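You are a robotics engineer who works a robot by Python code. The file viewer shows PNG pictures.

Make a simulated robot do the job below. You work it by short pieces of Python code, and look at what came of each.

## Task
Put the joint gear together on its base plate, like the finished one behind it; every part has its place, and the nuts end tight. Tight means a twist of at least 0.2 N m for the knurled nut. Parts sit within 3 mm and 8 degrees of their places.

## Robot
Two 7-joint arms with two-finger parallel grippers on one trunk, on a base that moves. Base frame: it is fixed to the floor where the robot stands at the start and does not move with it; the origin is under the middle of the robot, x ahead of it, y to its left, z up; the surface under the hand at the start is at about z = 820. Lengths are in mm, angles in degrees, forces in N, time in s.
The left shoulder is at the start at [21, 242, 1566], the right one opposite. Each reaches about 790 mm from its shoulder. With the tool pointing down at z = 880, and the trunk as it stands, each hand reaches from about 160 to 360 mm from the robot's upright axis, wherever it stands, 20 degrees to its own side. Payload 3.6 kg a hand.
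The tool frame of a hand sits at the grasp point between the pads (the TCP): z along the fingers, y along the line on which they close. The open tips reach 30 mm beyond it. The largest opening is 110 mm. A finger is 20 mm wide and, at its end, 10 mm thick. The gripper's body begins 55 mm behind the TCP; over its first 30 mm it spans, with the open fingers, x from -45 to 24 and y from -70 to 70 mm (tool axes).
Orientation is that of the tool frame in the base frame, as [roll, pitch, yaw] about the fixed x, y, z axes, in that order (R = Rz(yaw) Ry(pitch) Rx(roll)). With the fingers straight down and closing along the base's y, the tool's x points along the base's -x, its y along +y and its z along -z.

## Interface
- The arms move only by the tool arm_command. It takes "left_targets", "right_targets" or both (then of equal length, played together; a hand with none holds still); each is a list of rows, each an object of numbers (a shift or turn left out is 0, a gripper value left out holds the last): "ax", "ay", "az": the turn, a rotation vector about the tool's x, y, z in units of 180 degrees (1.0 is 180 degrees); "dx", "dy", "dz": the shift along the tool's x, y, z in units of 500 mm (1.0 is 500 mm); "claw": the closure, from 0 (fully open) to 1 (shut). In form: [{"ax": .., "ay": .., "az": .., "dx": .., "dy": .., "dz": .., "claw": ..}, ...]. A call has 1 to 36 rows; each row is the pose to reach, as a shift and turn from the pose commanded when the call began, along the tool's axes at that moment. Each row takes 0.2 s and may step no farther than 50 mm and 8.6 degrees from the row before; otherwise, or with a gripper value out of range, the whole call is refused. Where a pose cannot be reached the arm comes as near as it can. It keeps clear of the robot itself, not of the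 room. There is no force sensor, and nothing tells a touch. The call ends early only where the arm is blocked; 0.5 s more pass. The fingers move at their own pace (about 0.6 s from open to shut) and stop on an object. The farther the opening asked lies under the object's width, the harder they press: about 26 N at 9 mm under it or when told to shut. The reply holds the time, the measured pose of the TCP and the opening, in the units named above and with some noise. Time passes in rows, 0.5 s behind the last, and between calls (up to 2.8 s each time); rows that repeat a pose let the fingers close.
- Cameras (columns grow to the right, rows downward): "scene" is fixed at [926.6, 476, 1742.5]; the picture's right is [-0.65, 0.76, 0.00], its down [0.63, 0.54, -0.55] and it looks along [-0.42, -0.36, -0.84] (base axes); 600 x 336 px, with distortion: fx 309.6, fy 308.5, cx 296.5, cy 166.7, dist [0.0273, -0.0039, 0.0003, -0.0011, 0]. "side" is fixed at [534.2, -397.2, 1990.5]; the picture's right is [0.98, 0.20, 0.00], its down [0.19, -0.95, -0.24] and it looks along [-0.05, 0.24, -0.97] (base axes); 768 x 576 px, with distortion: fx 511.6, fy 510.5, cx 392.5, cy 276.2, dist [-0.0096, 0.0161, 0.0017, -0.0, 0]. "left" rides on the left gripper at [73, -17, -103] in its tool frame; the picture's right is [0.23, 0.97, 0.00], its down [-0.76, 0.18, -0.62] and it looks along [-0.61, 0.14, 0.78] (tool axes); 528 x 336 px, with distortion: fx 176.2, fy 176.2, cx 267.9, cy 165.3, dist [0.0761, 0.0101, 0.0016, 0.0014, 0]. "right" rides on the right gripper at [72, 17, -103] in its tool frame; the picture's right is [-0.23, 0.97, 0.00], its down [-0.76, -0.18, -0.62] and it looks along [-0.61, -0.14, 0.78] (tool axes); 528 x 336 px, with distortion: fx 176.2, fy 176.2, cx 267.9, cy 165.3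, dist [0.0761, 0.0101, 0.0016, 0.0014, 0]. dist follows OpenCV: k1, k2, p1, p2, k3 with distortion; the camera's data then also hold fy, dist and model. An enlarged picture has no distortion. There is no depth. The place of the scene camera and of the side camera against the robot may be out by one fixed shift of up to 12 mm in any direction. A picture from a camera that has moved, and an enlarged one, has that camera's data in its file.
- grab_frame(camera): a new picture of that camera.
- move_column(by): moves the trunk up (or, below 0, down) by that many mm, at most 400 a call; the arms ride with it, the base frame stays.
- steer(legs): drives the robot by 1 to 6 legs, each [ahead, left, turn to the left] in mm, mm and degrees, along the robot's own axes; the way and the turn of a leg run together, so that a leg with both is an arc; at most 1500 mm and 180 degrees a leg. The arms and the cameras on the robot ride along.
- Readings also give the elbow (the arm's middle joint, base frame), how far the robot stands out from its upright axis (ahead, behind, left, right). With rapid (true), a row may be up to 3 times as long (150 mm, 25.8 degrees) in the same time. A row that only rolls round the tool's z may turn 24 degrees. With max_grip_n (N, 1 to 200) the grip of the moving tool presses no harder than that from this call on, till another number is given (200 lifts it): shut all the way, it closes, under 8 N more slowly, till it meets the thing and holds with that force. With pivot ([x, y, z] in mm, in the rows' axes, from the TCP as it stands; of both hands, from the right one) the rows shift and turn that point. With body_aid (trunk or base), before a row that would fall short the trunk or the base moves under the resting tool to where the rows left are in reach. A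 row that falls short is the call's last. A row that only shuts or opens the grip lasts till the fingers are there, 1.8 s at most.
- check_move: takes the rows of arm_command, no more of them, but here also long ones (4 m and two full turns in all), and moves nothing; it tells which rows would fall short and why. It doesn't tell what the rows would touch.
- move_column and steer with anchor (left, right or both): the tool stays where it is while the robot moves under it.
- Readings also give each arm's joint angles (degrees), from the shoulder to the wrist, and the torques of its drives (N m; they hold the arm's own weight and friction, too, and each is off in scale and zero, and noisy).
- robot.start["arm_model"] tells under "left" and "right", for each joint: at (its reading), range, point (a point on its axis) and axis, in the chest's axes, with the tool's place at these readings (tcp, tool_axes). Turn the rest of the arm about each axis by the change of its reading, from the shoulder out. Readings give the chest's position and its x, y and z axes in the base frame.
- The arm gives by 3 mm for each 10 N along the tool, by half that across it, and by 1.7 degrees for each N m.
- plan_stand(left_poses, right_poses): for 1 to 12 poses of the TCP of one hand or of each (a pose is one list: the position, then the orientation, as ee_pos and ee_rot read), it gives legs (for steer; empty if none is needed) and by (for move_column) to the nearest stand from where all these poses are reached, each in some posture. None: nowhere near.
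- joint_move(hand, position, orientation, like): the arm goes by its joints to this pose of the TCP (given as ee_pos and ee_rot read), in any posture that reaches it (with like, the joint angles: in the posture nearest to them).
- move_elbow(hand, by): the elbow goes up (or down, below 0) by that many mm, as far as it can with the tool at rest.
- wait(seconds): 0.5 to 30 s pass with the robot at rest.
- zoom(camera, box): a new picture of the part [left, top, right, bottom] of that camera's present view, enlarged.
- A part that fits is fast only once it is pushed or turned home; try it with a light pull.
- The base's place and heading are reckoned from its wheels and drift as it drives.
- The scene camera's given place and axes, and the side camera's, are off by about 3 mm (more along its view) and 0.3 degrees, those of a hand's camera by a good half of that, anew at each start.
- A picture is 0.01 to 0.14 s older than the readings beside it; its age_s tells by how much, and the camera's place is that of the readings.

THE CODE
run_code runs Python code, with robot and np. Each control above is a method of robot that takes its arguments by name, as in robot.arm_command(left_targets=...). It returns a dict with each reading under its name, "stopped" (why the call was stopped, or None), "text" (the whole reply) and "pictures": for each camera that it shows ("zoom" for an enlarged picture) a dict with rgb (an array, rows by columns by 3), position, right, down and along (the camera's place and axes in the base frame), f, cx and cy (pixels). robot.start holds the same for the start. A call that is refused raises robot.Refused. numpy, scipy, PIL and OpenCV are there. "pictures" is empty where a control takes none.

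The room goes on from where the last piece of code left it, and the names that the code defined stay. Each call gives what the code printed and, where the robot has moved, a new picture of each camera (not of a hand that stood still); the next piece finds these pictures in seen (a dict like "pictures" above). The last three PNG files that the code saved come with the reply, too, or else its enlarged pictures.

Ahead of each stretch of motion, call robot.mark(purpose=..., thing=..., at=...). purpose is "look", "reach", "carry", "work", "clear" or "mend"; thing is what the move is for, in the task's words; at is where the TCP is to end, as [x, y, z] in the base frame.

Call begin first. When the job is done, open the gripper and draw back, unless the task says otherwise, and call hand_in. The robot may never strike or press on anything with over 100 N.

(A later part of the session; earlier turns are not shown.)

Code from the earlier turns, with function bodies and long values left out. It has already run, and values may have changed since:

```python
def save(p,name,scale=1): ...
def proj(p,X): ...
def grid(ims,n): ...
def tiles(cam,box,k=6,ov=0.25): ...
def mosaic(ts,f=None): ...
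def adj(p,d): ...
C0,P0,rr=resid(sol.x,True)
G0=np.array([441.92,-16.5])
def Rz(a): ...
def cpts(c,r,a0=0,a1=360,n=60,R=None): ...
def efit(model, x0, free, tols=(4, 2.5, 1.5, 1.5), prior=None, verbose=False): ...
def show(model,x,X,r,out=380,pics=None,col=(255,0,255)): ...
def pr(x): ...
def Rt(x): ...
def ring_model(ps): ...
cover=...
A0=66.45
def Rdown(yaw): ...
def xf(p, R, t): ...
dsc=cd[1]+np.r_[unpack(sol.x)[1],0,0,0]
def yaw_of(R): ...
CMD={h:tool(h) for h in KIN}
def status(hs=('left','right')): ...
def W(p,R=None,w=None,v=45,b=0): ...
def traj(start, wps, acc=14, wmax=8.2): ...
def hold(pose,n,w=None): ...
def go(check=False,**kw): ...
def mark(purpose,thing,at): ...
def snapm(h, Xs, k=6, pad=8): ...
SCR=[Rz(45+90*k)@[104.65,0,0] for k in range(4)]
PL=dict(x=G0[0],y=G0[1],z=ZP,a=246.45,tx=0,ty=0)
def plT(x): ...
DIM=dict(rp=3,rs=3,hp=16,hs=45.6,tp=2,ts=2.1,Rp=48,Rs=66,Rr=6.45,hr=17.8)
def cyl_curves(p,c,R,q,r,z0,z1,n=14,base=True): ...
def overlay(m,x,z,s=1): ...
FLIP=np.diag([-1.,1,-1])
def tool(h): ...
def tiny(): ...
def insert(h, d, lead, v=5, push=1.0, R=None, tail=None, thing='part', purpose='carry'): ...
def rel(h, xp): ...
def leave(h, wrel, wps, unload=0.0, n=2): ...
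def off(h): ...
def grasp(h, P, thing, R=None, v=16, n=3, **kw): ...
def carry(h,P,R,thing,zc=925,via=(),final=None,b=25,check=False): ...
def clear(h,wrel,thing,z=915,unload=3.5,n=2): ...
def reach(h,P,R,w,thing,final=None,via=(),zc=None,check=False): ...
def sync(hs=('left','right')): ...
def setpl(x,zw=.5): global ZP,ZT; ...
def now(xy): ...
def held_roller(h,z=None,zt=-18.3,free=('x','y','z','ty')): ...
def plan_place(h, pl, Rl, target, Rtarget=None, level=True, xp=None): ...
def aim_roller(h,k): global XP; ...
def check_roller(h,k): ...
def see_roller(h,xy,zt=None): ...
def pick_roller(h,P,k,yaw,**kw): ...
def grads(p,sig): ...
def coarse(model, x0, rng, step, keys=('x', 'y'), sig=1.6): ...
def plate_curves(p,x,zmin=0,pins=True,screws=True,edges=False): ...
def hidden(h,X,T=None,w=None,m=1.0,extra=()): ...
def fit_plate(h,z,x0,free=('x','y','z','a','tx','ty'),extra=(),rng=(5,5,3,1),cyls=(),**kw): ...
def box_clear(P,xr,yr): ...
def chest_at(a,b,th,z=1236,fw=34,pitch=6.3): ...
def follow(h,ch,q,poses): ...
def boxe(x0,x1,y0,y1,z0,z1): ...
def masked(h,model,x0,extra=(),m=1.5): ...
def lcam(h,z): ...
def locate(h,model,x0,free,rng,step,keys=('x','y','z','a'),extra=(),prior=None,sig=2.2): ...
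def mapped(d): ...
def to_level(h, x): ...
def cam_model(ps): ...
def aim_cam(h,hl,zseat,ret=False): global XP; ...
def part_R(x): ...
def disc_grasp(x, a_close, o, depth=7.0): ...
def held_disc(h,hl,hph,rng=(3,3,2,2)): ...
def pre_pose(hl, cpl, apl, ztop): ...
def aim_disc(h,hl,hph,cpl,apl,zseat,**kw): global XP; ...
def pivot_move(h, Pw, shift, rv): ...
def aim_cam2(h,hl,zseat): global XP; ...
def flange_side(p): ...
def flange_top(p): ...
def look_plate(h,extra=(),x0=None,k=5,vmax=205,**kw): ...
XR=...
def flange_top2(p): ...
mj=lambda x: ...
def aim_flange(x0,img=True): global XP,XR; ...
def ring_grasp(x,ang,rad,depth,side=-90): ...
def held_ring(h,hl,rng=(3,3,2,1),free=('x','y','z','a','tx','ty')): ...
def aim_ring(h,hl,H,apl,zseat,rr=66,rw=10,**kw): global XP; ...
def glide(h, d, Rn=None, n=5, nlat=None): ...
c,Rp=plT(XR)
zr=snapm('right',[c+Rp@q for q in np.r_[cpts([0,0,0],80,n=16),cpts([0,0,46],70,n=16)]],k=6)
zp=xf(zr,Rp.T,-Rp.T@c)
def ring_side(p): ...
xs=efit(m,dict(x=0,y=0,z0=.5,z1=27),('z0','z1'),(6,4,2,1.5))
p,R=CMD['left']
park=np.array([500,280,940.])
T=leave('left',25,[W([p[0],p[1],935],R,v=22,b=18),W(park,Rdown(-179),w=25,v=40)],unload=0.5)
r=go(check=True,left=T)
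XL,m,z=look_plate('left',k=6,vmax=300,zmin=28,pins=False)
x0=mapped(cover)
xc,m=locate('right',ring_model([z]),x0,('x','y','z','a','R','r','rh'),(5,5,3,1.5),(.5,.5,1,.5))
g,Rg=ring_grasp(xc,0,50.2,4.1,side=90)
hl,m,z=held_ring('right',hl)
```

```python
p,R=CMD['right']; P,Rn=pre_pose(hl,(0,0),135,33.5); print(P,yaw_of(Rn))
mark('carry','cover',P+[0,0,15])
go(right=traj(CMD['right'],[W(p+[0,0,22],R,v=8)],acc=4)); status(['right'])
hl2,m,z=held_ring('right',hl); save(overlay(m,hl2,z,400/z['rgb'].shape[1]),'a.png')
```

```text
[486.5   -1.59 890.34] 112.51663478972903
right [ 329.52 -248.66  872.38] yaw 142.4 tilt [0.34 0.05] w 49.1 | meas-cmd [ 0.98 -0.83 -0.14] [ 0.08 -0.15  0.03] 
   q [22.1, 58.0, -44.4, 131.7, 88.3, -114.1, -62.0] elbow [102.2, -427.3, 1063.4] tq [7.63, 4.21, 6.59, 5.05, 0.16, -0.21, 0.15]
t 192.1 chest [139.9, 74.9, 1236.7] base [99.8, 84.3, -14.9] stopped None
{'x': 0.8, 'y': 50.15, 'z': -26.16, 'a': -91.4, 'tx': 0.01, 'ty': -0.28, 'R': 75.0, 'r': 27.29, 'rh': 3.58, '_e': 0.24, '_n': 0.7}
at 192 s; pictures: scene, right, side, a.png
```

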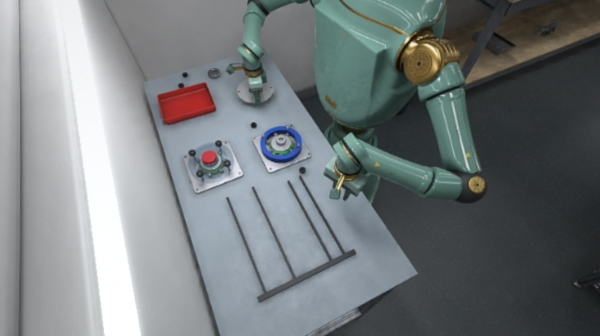

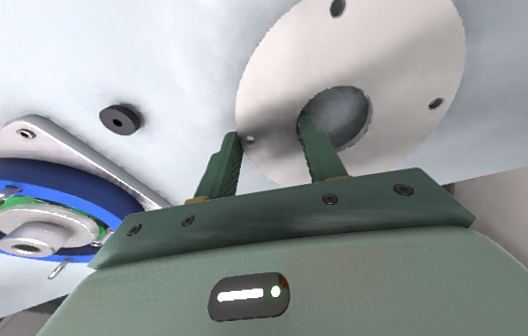

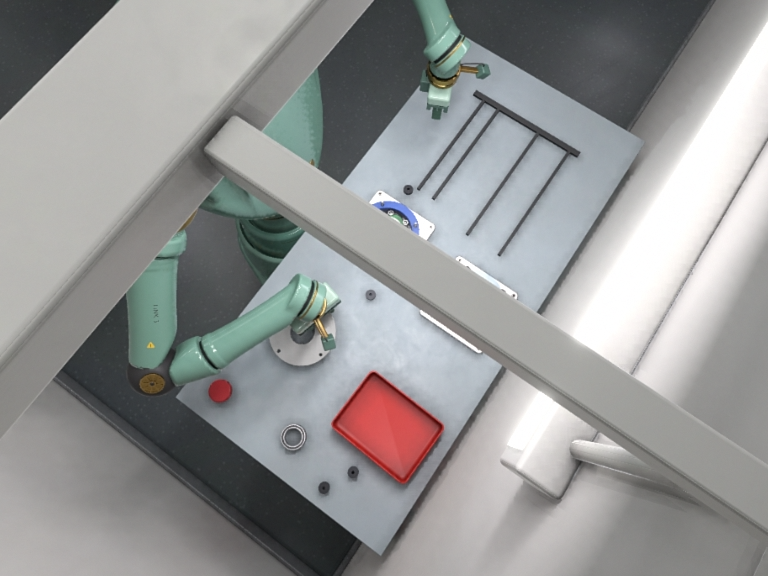

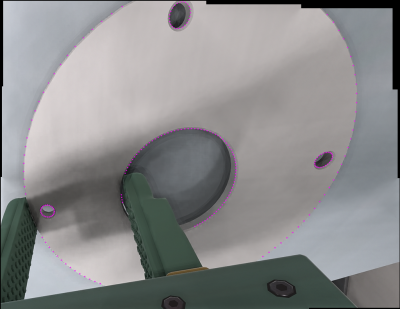

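```python
hl=hl2; P,Rn=pre_pose(hl,(0,0),135,60.5); p,R=CMD['right']
T=traj(CMD['right'],[W([p[0],p[1],932],R,v=22,b=35),W([P[0],P[1],932],Rn,v=30,b=12),W(P,Rn,v=10)],acc=7)
r=go(check=True,right=T); assert 'every row' in r['text']
go(right=T); status(['right'])
def side_view(zr=(0,65),rad=85):
    c,Rp=plT(XL); z=snapm('left',[c+Rp@q for q in np.r_[cpts([0,0,zr[0]],rad,n=16),cpts([0,0,zr[1]],rad,n=16)]],k=6); return xf(z,Rp.T,-Rp.T@c)
def scene_view():
    ts=tiles('scene',[245,112,322,180]); z=adj(mosaic(ts),dsc); return z
zp=side_view(); zs=scene_view()
save(zp,'a.png',700/zp['rgb'].shape[1]); save(zs,'b.png')
```

```text
17 rows: every row is in reach
right [486.58  -2.7  917.64] yaw 112.8 tilt [ 0.07 -0.42] w 49.1 | meas-cmd [ 0.12 -1.11  0.35] [-0.17  0.04  0.23] 
   q [57.9, 7.5, -70.3, 97.1, 101.9, -133.8, -0.4] elbow [337.8, -241.5, 1047.1] tq [14.15, -4.66, 7.59, 4.94, 0.27, -0.1, 0.18]
t 196.0 chest [139.9, 74.7, 1237.7] base [99.8, 84.3, -14.9] stopped None
at 196 s; pictures: scene, right, side, a.png, b.png
```

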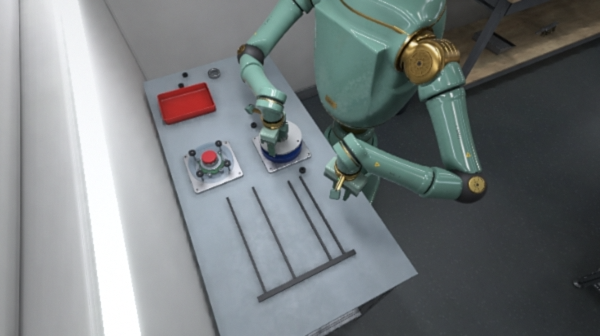

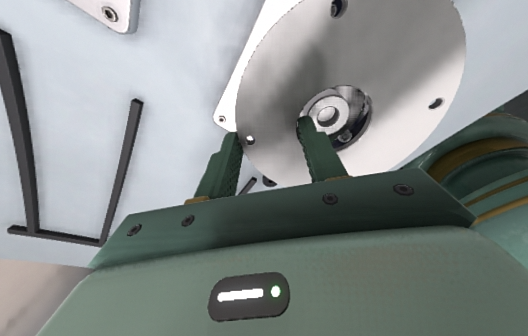

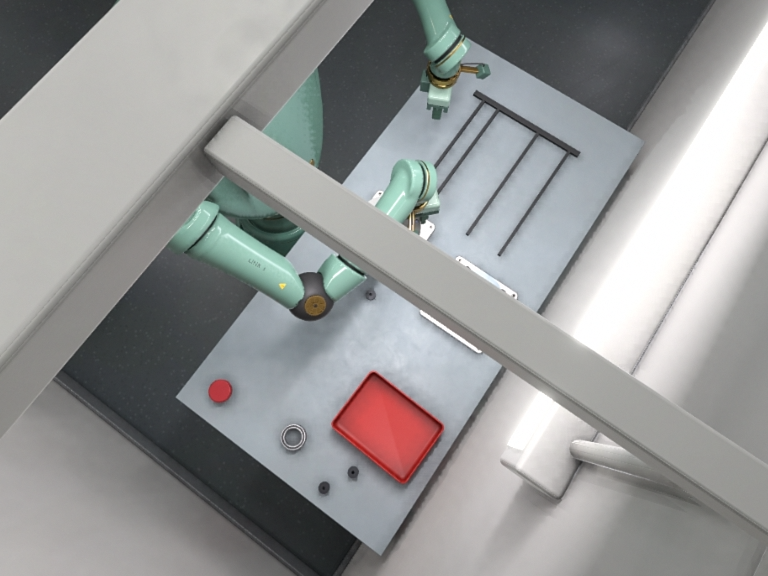

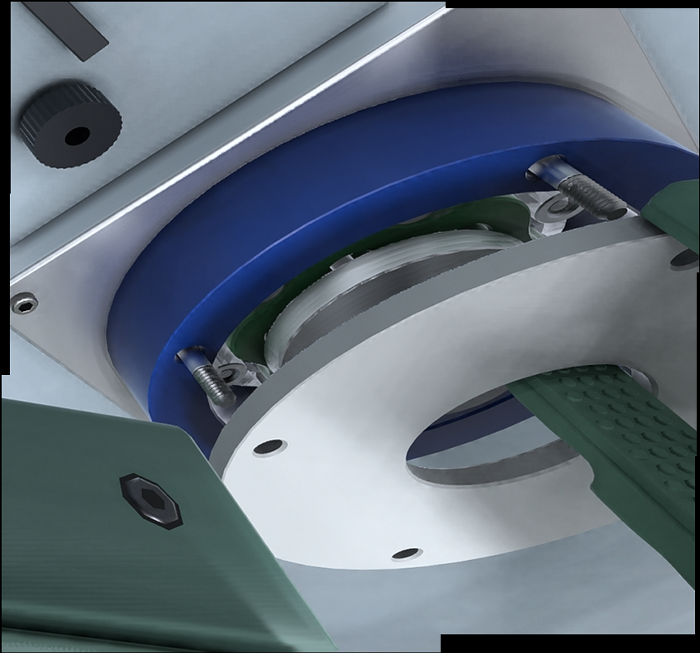

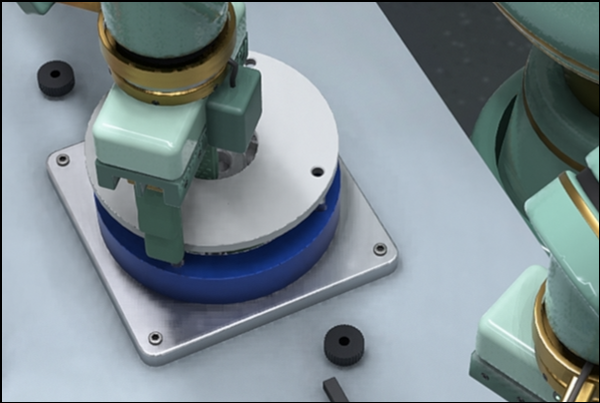

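```python
import inspect
names=['glide','insert','grasp','carry','clear','leave','reach','pivot_move','pre_pose','plan_place','to_level','go','traj','W','hold','side_view','scene_view','efit','cpts','lpts','facing','cyl_curves','look_plate','held_ring','aim_ring','ring_side','ring_model','snap','snapm','lcam','locate','overlay','show','tool','off','status','rel','plT','setpl']
names=['glide','insert','grasp','carry','clear','leave','reach','pivot_move','pre_pose','plan_place','to_level','go','traj','W','hold','side_view','scene_view','cl']
print(PL,XL,hl)
print(zp['rgb'].shape,zs['rgb'].shape)
save(zp['rgb'],'a.png',1200/zp['rgb'].shape[1]); save(zs['rgb'],'b.png',900/zs['rgb'].shape[1])
```

```text
{'x': 439.9, 'y': -20.2, 'z': np.float64(830.6225621970427), 'a': 246.15, 'tx': 0, 'ty': 0} {'x': np.float64(439.4035754012157), 'y': np.float64(-20.17311573584178), 'z': np.float64(831.9729353206592), 'a': np.float64(246.16567949524133), 'tx': np.float64(-0.08104918669134625), 'ty': np.float64(0.057314863609813894), '_s': np.float64(2.998356585011438), '_e': 0.15583540360592593, '_n': 0.9814814814814815} {'x': np.float64(0.7951581369281366), 'y': np.float64(50.14741785443209), 'z': np.float64(-26.16074806184276), 'a': np.float64(-91.4025078898644), 'R': np.float64(74.99950764936744), 'r': np.float64(27.289998947386227), 'Rh': 66, 'rh': np.float64(3.577210649927542), 'tx': np.float64(0.011321762457060193), 'ty': np.float64(-0.27793757198028946), '_s': np.float64(2.299587719311002), '_e': 0.23713104584888284, '_n': 0.6955128205128205}
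(796, 853, 3) (403, 600, 3)
at 196 s; pictures: a.png, b.png
```

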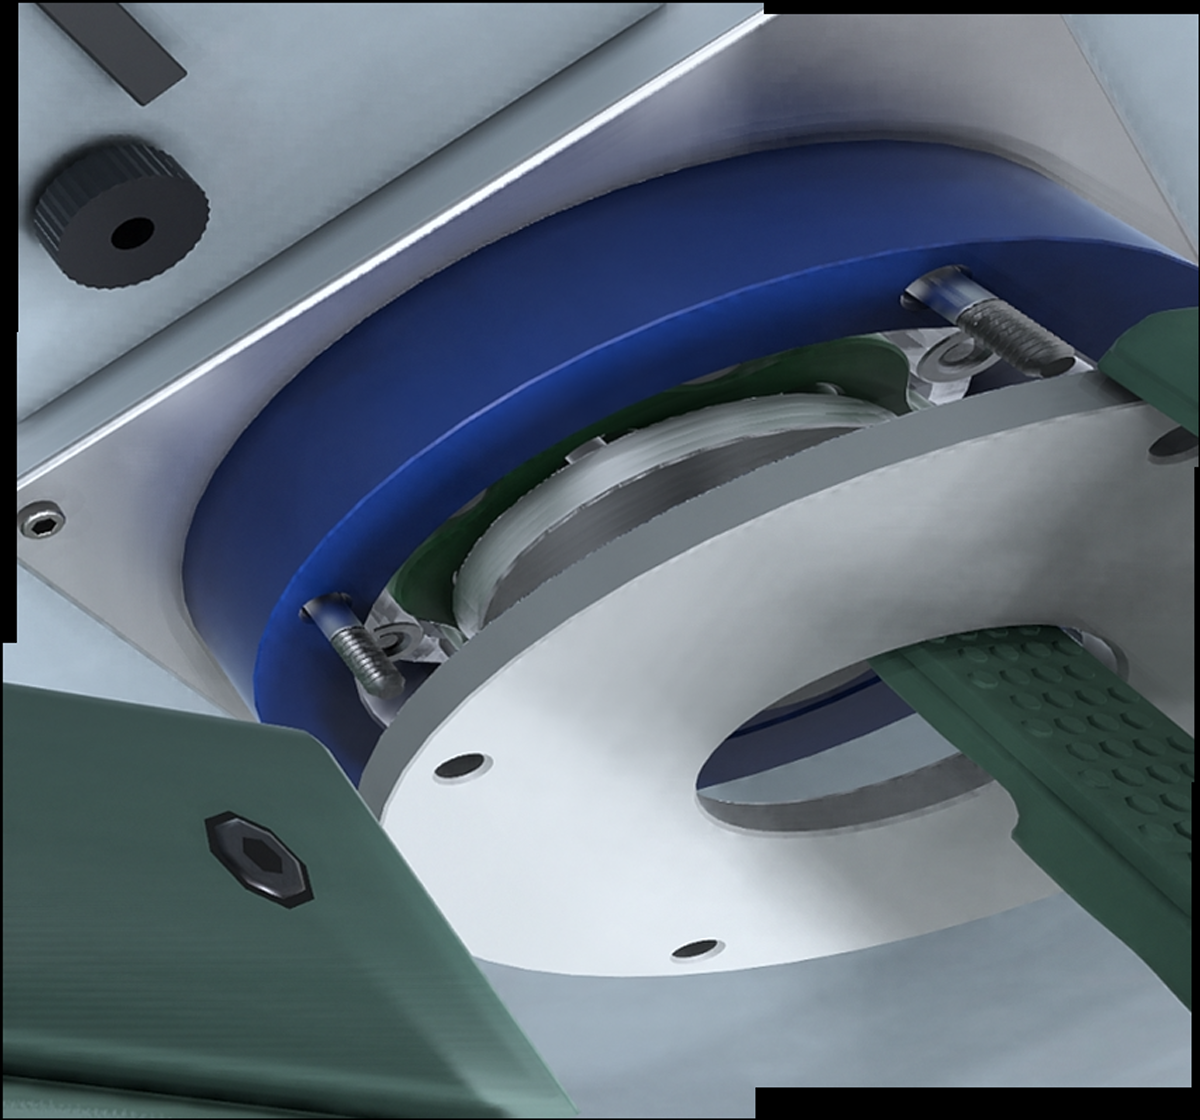

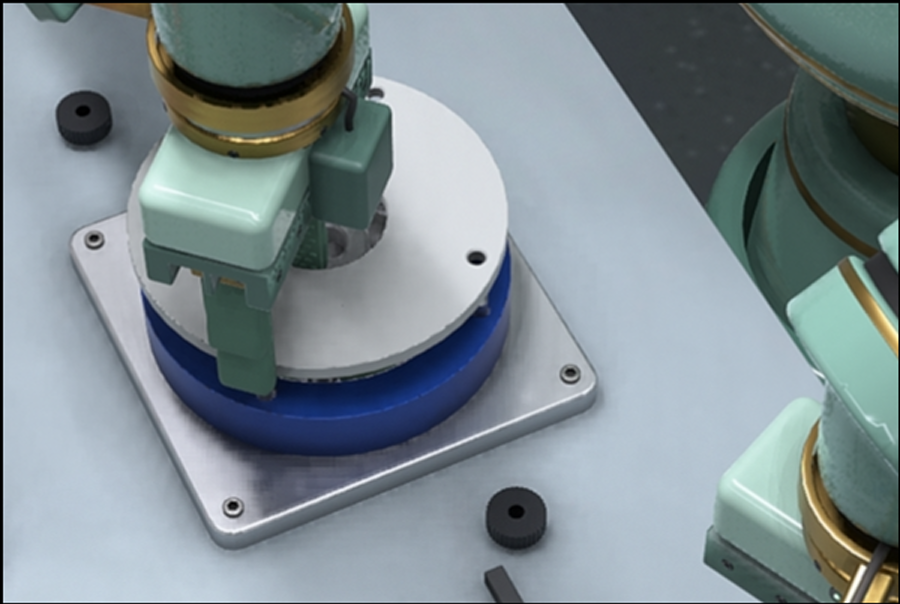

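```python
p,R=tool('right'); c,Rp=plT(PL)
cw=Rp.T@(p+R@FLIP@[hl['x'],hl['y'],hl['z']]-c); Rw=Rp.T@R@FLIP@part_R(hl)
print(cw,np.degrees(np.arctan2(Rw[1,0],Rw[0,0])),np.degrees(Rw[:2,2]), 'cam',zp['position'])
C=zp['position']; aC=np.degrees(np.arctan2(C[1],C[0])); print(aC)
def cov_side(p,far=True):
    def m(x):
        c=np.array([x['x'],x['y'],x['z']]); R=Rt(x); Ra=R@Rz(x['a']); n=R[:,2]; out=[]
        out.append((p,cpts(c-n*x['ch'],75,aC+A0,aC+A1,70,R)))
        out.append((p,cpts(c-n*x['h'],75,aC+A0,aC+A1,70,R)))
        if far: out.append((p,cpts(c,75-x['ch'],aC+F0,aC+F1,40,R)))
        for k in HK: out.append((p,cpts(c+Ra@Rz(90*k)@[66,0,0],x['rh'],n=24,R=R)))
        out.append((p,cpts(c,x['r'],aC+C0,aC+C1,40,R)))
        return out
    return m
A0,A1,F0,F1,C0,C1=-35,60,95,175,-10,170
HK=[0,1,2,3]
xc=dict(x=cw[0],y=cw[1],z=cw[2]+.3,a=135,tx=0,ty=0,h=6,ch=.7,rh=4.2,r=28)
m=cov_side(zp)
im=overlay(m,xc,zp,1.4)
for k in range(4): print(k,proj(zp,np.array([xc['x'],xc['y'],xc['z']])+Rz(135+90*k)@[66,0,0])*1.4)
save(im,'a.png')
```

```text
[ 1.19  0.71 60.94] 135.23325388242307 [-0.18 -0.03] cam [-346.8    -5.4   210.28]
-179.10811797433857
0 [1172.78  441.85]
1 [455.24 766.71]
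2 [685.97 946.94]
3 [1340.89  704.79]
at 196 s; pictures: a.png
```

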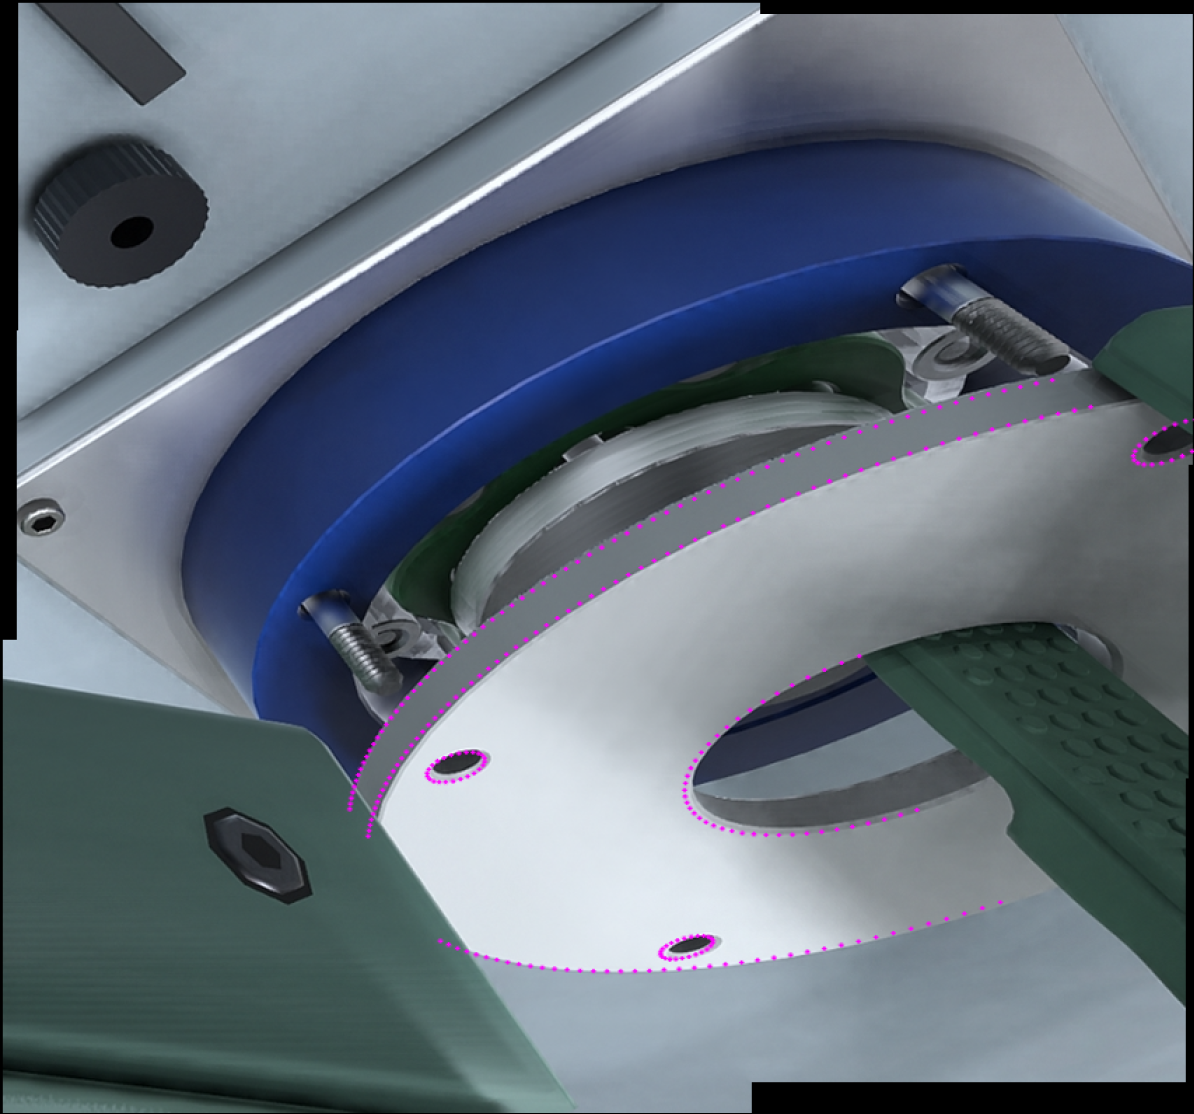

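```python
def hole_curves(p,c,R,r,ch,n=14,near=50,far=80,a_lim=None):
    d=R.T@(p['position']-c); a=np.degrees(np.arctan2(d[1],d[0]))
    return [(p,cpts(c,r+ch,a-near,a+near,n,R)),(p,cpts(c-R[:,2]*ch,r,a+180-far,a+180+far,n,R))]
def cov_side(p,HK=(0,1,2),A=(-35,50),F=(100,172)):
    def m(x):
        c=np.array([x['x'],x['y'],x['z']]); R=Rt(x); Ra=R@Rz(x['a']); n=R[:,2]; out=[]
        out.append((p,cpts(c-n*x['c0'],x['R'],aC+A[0],aC+A[1],50,R)))
        out.append((p,cpts(c-n*x['h'],x['R'],aC+A[0],aC+A[1],50,R)))
        out.append((p,cpts(c,x['R']-x['c0'],aC+F[0],aC+F[1],40,R)))
        for k in HK: out+=hole_curves(p,c+Ra@Rz(90*k)@[66,0,0],R,x['rh'],x['ch'],n=20)
        return out
    return m
xc=dict(x=cw[0],y=cw[1]+.7,z=cw[2]+.3,a=135,tx=0,ty=0,h=6,ch=.7,c0=.7,rh=3.5,R=75)
m=cov_side(zp)
for free in (['x','y','z','a','h','c0','rh'],['x','y','z','a','h','c0','rh','tx','ty'],['x','y','z','a','h','c0','rh','tx','ty','R','ch']):
    x=efit(m,xc,free,(5,3,2,1.5)); pr(x)
xc1=x
ims=[show(m,x,np.array([x['x'],x['y'],x['z']])+Rz(x['a']+90*k)@[66,0,0],8,out=380)[0] for k in range(3)]
# studs
def stud_side(p,ks):
    def m(x):
        out=[]
        for k in ks:
            q=np.array([x['x%d'%k],x['y%d'%k],0.])
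            out+=[(p,c_) for c_ in cyl_curves(p,np.zeros(3),np.eye(3),q,x['r'],x['z0'],x['z1'],base=False)]
            out.append((p,cpts(q+[0,0,x['H']],x['rt'],n=24)))
        return out
    return m
xs=dict(r=2.9,z0=29,z1=44,H=46,rt=2.4)
for k in(0,1): q=Rz(135+90*k)@[66,0,0]; xs['x%d'%k]=q[0]; xs['y%d'%k]=q[1]
ms=stud_side(zp,(0,1))
ims+=[show(ms,xs,Rz(135+90*k)@[66,0,0]+[0,0,38],14,out=380)[0] for k in range(2)]
save(grid(ims,3),'a.png')
```

```text
{'x': -0.5, 'y': 1.63, 'z': 62.11, 'a': 135.08, 'tx': 0.0, 'ty': 0.0, 'h': 6.59, 'ch': 0.7, 'c0': 0.32, 'rh': 3.56, 'R': 75.0, '_e': 0.29, '_n': 0.93}
{'x': 0.48, 'y': 1.66, 'z': 61.73, 'a': 135.22, 'tx': 0.14, 'ty': -0.16, 'h': 6.57, 'ch': 0.7, 'c0': 0.28, 'rh': 3.5, 'R': 75.0, '_e': 0.13, '_n': 0.93}
{'x': 0.34, 'y': 1.65, 'z': 61.88, 'a': 135.2, 'tx': 0.13, 'ty': -0.15, 'h': 6.69, 'ch': 0.8, 'c0': 0.4, 'rh': 3.54, 'R': 74.91, '_e': 0.13, '_n': 0.93}
at 196 s; pictures: a.png
```

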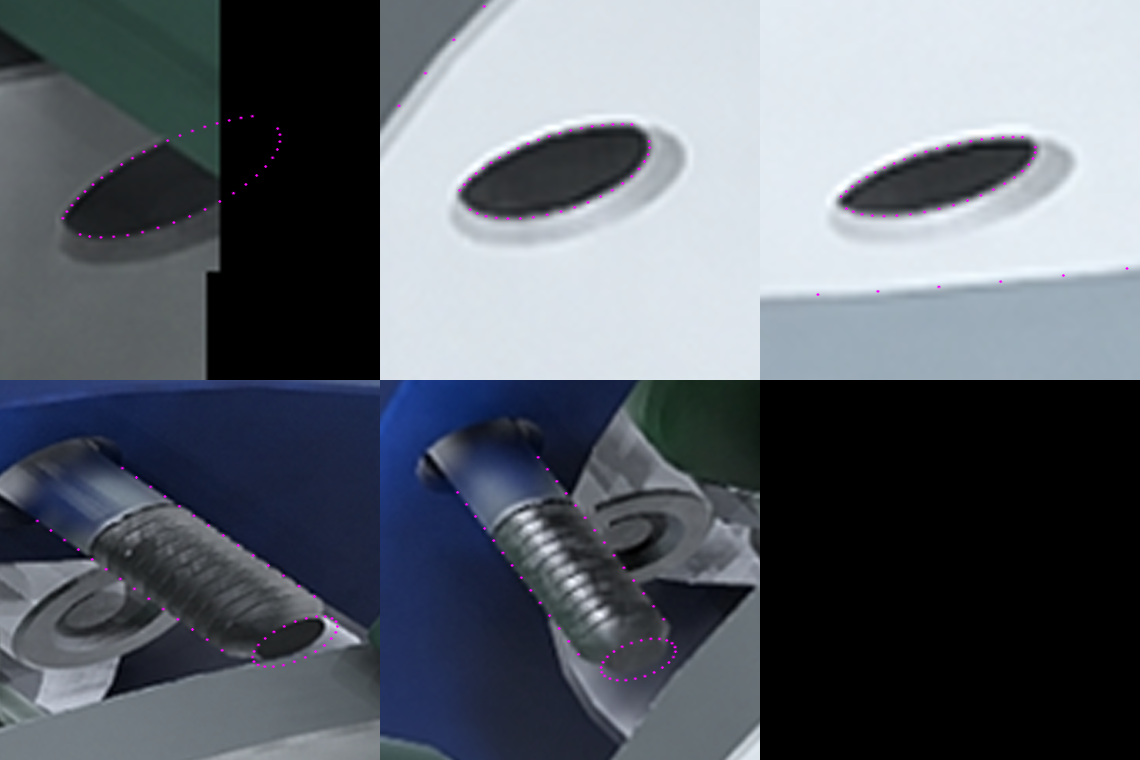

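```python
print(SCR,G0)
def scene_plate(z):
    # plate pose in the scene picture (map frame) from screws, and the ring
    x0=dict(x=G0[0],y=G0[1],z=829.5,a=246.45,rs=3.6,hs=2.0)
    def m(x):
        c=np.array([x['x'],x['y'],x['z']]); R=Rz(x['a']); out=[]
        for s in SCR:
            X=c+R@np.array([s[0],s[1],0])
            u=proj(z,X)
            out.append((z,cpts(X+[0,0,SCR[0][2]],2.0,n=20)))
        return out
    return x0,m
x0,m=scene_plate(zs)
im=overlay(m,x0,zs,2)
save(im,'a.png')
```

```text
[array([74., 74.,  0.]), array([-74.,  74.,   0.]), array([-74., -74.,   0.]), array([ 74., -74.,   0.])] [441.92 -16.5 ]
at 196 s; pictures: a.png
```

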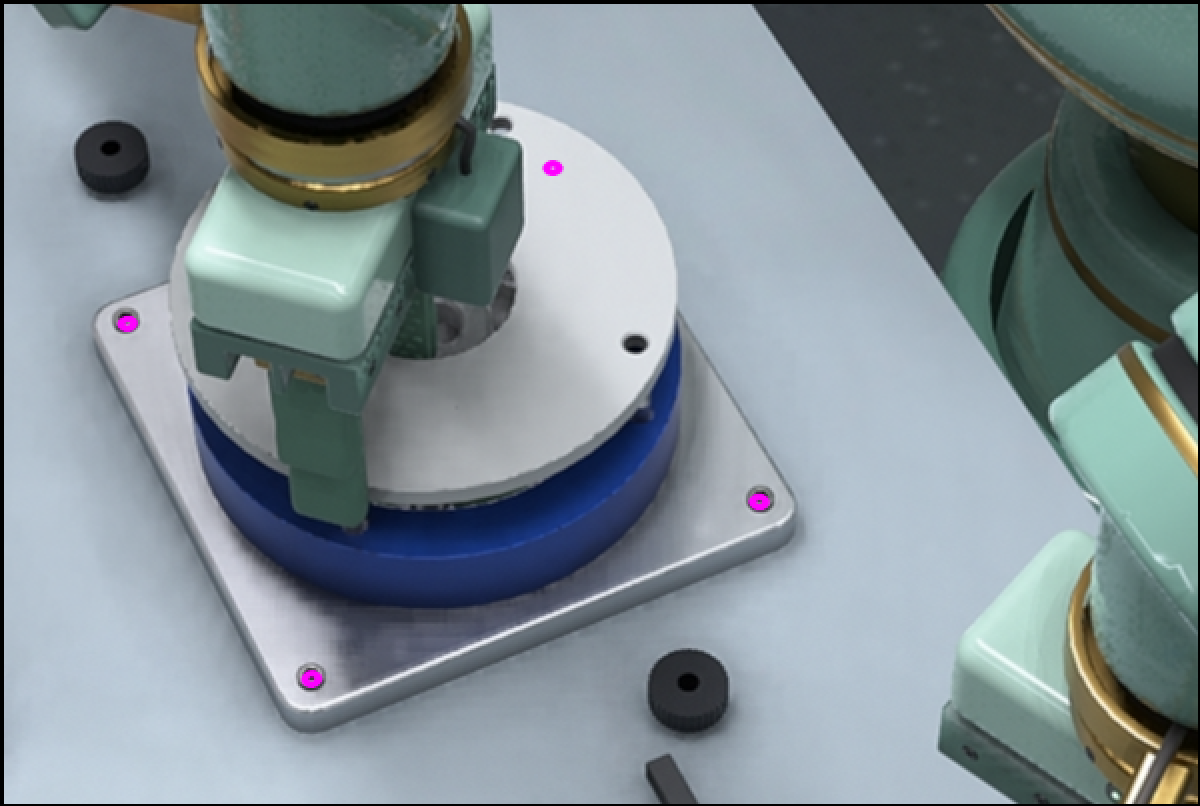

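```python
print(DIM)
def scene_fit(z,zc):
    x0=dict(x=G0[0],y=G0[1],z=829.5,a=246.45)
    def m(x):
        c=np.array([x['x'],x['y'],x['z']]); R=Rz(x['a']); out=[]
        for s in SCR[1:3]+[SCR[0]]+[SCR[3]]:
            X=c+R@s
            if np.hypot(*(proj(z,X)-[276,84]))<20: continue
            out.append((z,cpts(X+[0,0,DIM['hb']],1.9,n=20)))
        return out
    x=efit(m,x0,['x','y','a'],(3,2,1.5)); pr(x)
    c,R=plT(dict(x,tx=0,ty=0)); q=xf(z,R.T,-R.T@c); C=q['position']; a=np.degrees(np.arctan2(C[1],C[0]))
    def mc(x):
        c=np.array([x['x'],x['y'],x['z']])
        return [(q,cpts(c-[0,0,6.3],75,a-5,a+75,40)),(q,cpts(c-[0,0,.3],74.9,a+100,a+170,40)),(q,cpts(c-[0,0,.3],74.9,a-112,a-88,20)),(q,cpts(c+Rz(x['a']+90)@[66,0,0]-[0,0,.4],3.8,n=24))]
    y=efit(mc,dict(x=0.4,y=1.6,z=zc,a=135),['x','y','a'],(3,2,1.5)); pr(y)
    def mr(x):
        c=np.array([x['x'],x['y'],0]); return [(q,cpts(c+[0,0,.3],75,a-55,a+70,60))]
    w=efit(mr,dict(x=0,y=0),['x','y'],(3,2,1.5)); pr(w)
    save(overlay(lambda _:mc(y)+mr(w),None,q,2),'a.png')
scene_fit(zs,61.8)
```

```text
{'rp': 2.97, 'rs': 2.87, 'hp': 16.9, 'hs': 46.0, 'tp': 2.1, 'ts': 2.0, 'Rp': 48, 'Rs': 66, 'Rr': 6.45, 'hr': 17.8, 'hb': 2.72, 'rb': 4.21, 'Rb': 104.6, 'L': 85.0, 'r1': 8, 'f1': 5.2, 'r2': 5.5, 'f2': 3.5, 'h1': 9, 'h2': 18, 'sa': 180.0}
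{'x': 442.06, 'y': -16.45, 'z': 829.5, 'a': 246.43, '_e': 0.25, '_n': 1.0}
{'x': 0.49, 'y': 1.29, 'z': 61.8, 'a': 135.27, '_e': 0.33, '_n': 0.98}
{'x': 0.83, 'y': -0.31, '_e': 0.16, '_n': 0.98}
at 196 s; pictures: a.png
```

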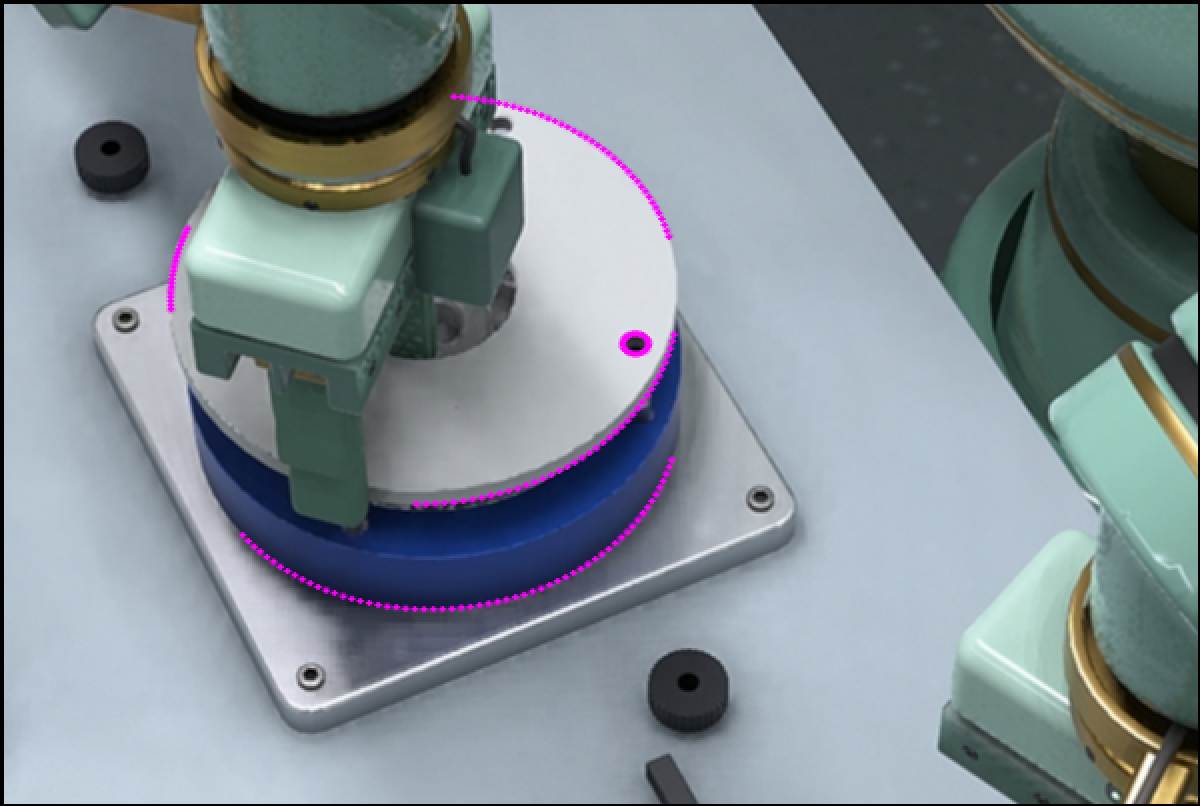

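```python
c,Rp=plT(PL)
d=Rp@np.array([-0.35,-1.1,-6.8])
mark('carry','cover',tool('right')[0]+Rp@np.array([-0.45,-1.5,-13]))
go(right=glide('right',d,n=4,nlat=3))
def cover_now(x0):
    global zp
    zp=side_view(zr=(25,65)); m=cov_side(zp,HK=(1,2))
    x=coarse(m,x0,(2,2,2),(.5,.5,.5),('x','y','z'))
    m=cov_side(zp)
    x=efit(m,x,['x','y','z','a','tx','ty'],(4,3,2,1.5)); pr(x); save(overlay(m,x,zp,1.3),'a.png'); return x
xc2=cover_now(dict(xc1,x=0,y=.3,z=55))
status(('right',))
```

```text
{'x': 0.22, 'y': -0.39, 'z': 54.03, 'a': 135.19, 'tx': 0.12, 'ty': -0.16, 'h': 6.69, 'ch': 0.8, 'c0': 0.4, 'rh': 3.54, 'R': 74.91, '_e': 0.13, '_n': 0.94, '_s': 3.55}
right [484.66  -0.87 910.23] yaw 112.8 tilt [-0.07 -0.3 ] w 49.1 | meas-cmd [-0.94 -0.05 -0.26] [-0.05  0.19  0.2 ] 
   q [56.7, 7.4, -70.3, 96.7, 100.1, -133.0, -1.4] elbow [332.3, -240.2, 1045.6] tq [13.8, -5.44, 7.51, 4.83, 0.2, -0.06, 0.18]
t 197.0 chest [139.9, 74.6, 1237.7] base [99.8, 84.3, -14.9] stopped None
at 197 s; pictures: scene, right, side, a.png
```

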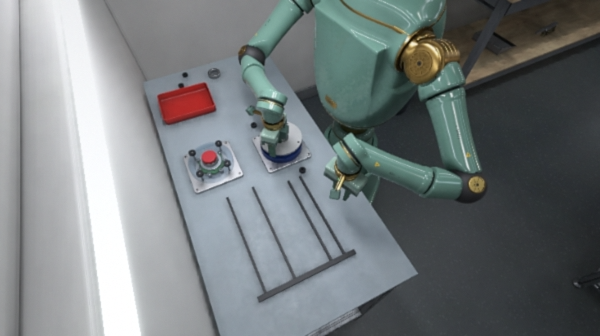

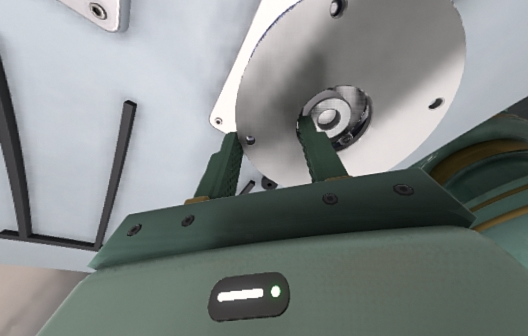

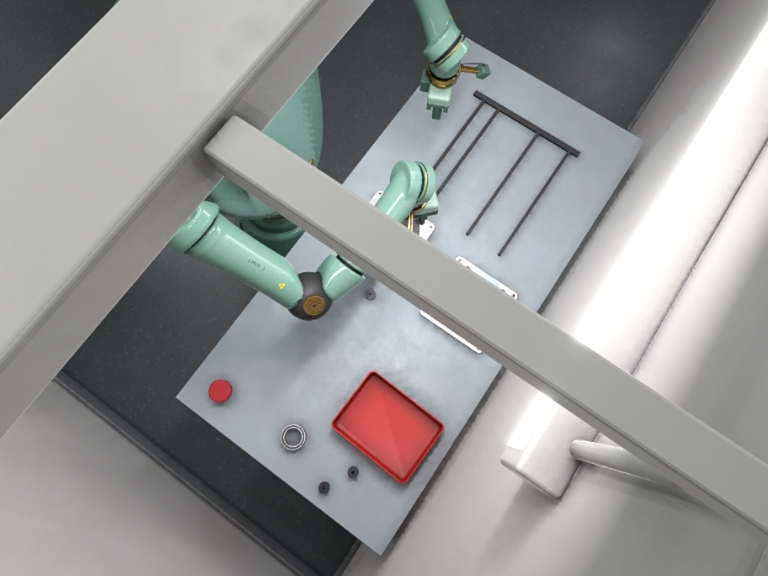

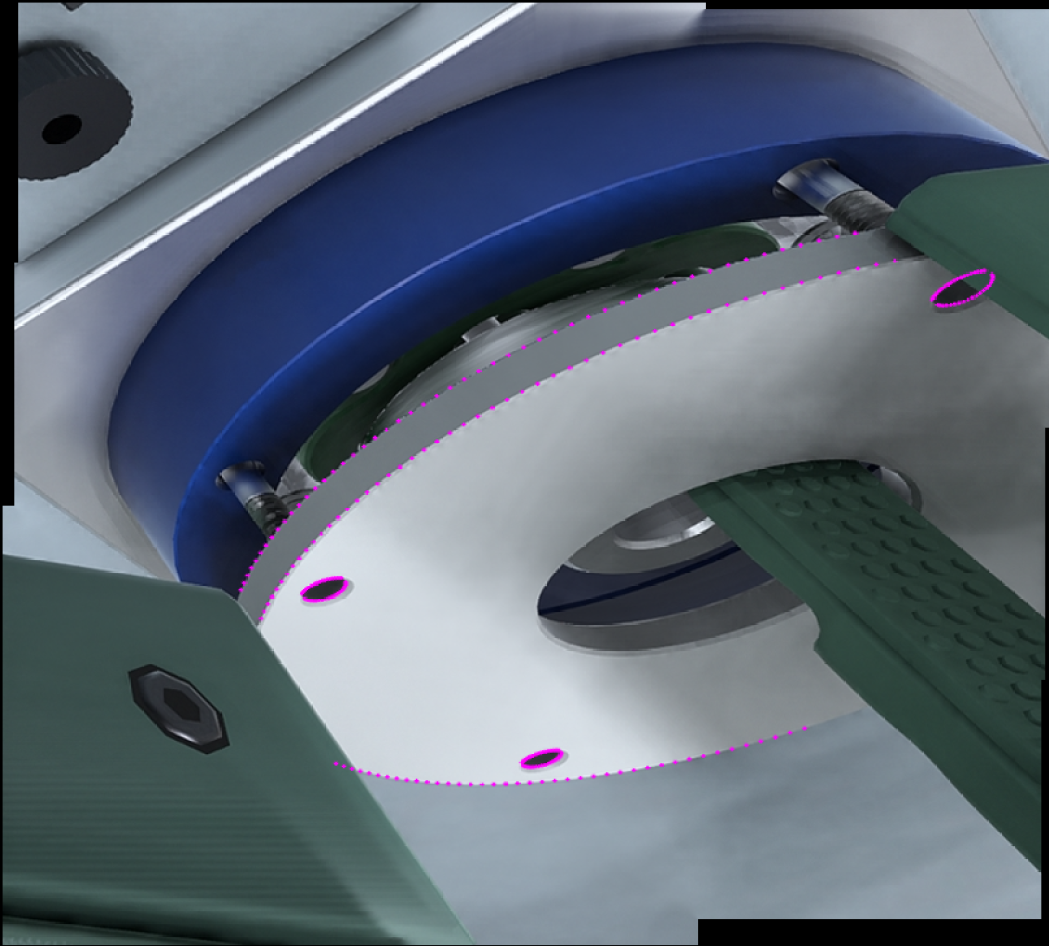

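```python
mark('carry','cover',tool('right')[0]+[0,0,-5.4])
go(right=glide('right',[0,0,-5.3],n=4))
xc3=cover_now(dict(xc2,z=48.7))
status(('right',))
```

```text
{'x': 0.58, 'y': 0.16, 'z': 49.97, 'a': 135.23, 'tx': 0.16, 'ty': -0.3, 'h': 6.69, 'ch': 0.8, 'c0': 0.4, 'rh': 3.54, 'R': 74.91, '_e': 0.12, '_n': 0.95, '_s': 3.6}
right [486.1   -1.98 906.49] yaw 112.8 tilt [-0.13 -0.58] w 49.1 | meas-cmd [ 0.5  -1.16  1.29] [-0.33  0.25  0.24] 
   q [56.2, 7.3, -70.3, 96.2, 99.2, -132.6, -2.2] elbow [333.2, -236.9, 1040.6] tq [12.45, -5.68, 6.16, 4.38, 0.43, 0.13, 0.18]
t 198.0 chest [139.8, 74.4, 1237.7] base [99.8, 84.2, -14.9] stopped None
at 198 s; pictures: scene, right, side, a.png
```

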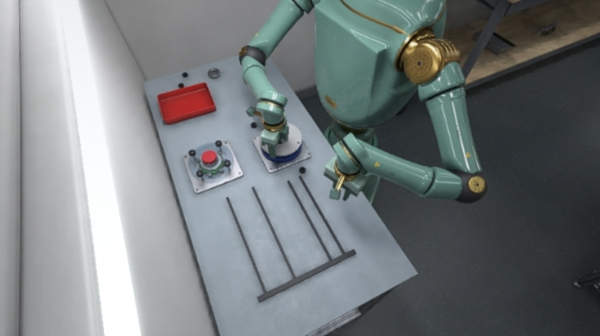

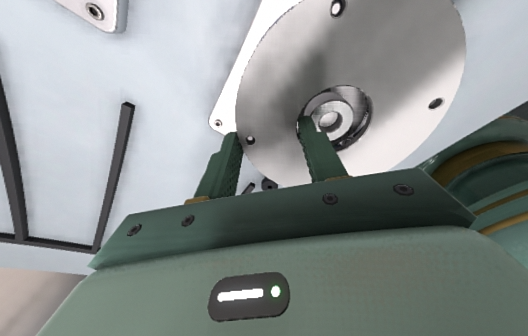

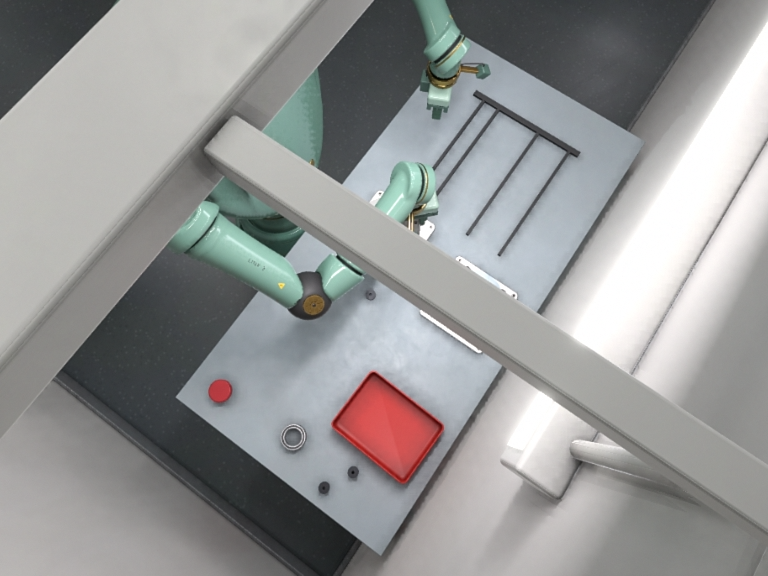

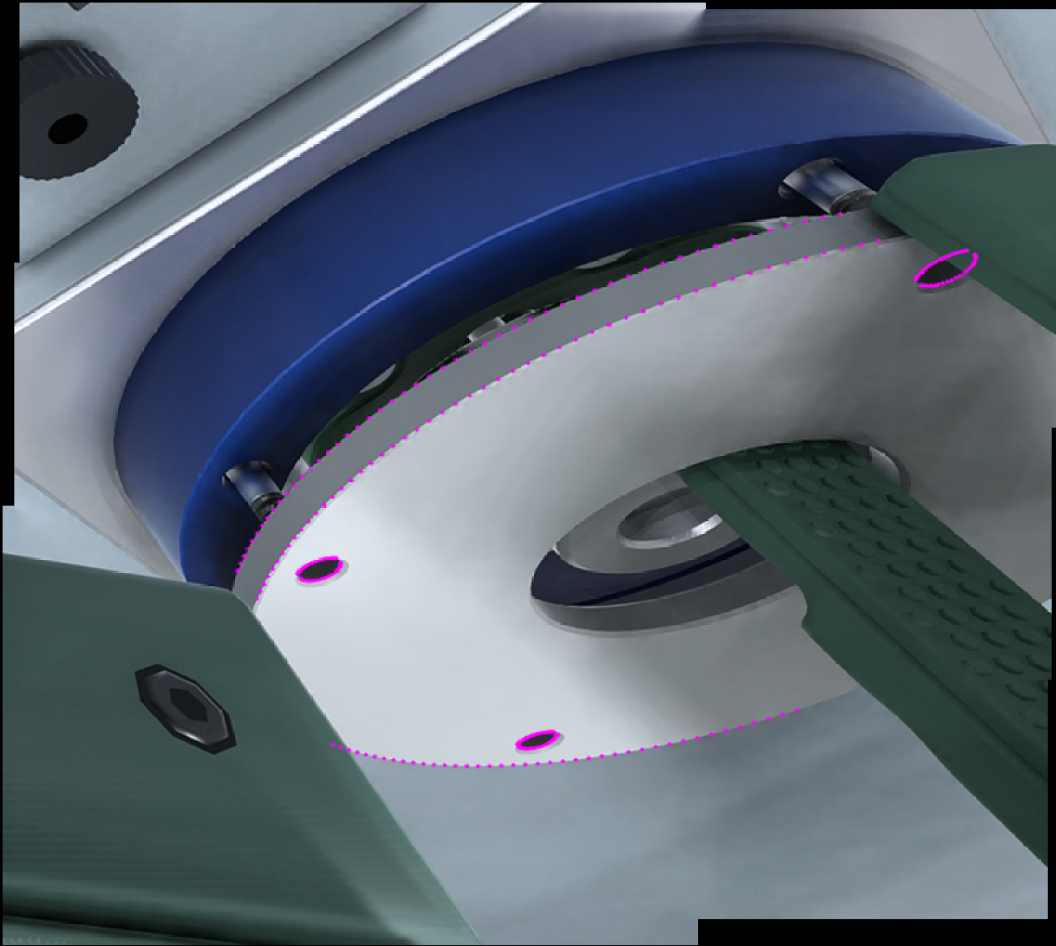

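```python
p,R=CMD['right']
mark('clear','cover',tool('right')[0]+[0,0,6])
T=hold((p+[0,0,.6],R),2,w=57)+[(p+[0,0,2.5],R,None),(p+[0,0,6],R,None)]
go(right=T)
zp=side_view(zr=(0,50))
m=cov_side(zp,HK=(),A=(-45,60),F=(100,172))
x=coarse(m,dict(xc3,x=0,y=0,z=34.4,tx=0,ty=0),(1,1,3),(.5,.5,.5),('x','y','z'))
x=efit(m,x,['x','y','z','tx','ty'],(4,3,2,1.5)); pr(x); save(overlay(m,x,zp,1.3),'a.png')
status(('right',))
```

```text
{'x': 0.78, 'y': 0.13, 'z': 33.56, 'a': 135.23, 'tx': 0.07, 'ty': -0.08, 'h': 6.69, 'ch': 0.8, 'c0': 0.4, 'rh': 3.54, 'R': 74.91, '_e': 0.17, '_n': 0.99, '_s': 3.14}
right [485.79  -1.24 910.32] yaw 112.5 tilt [ 0.05 -0.37] w 56.8 | meas-cmd [ 0.19 -0.42 -0.88] [-0.12  0.07 -0.04] 
   q [56.9, 7.6, -70.3, 96.8, 100.1, -132.6, -1.3] elbow [334.5, -240.5, 1045.8] tq [12.85, -4.2, 7.29, 4.26, 0.08, 0.02, 0.15]
t 199.4 chest [139.7, 74.7, 1237.7] base [99.8, 84.3, -14.9] stopped None
at 199 s; pictures: scene, right, side, a.png
```

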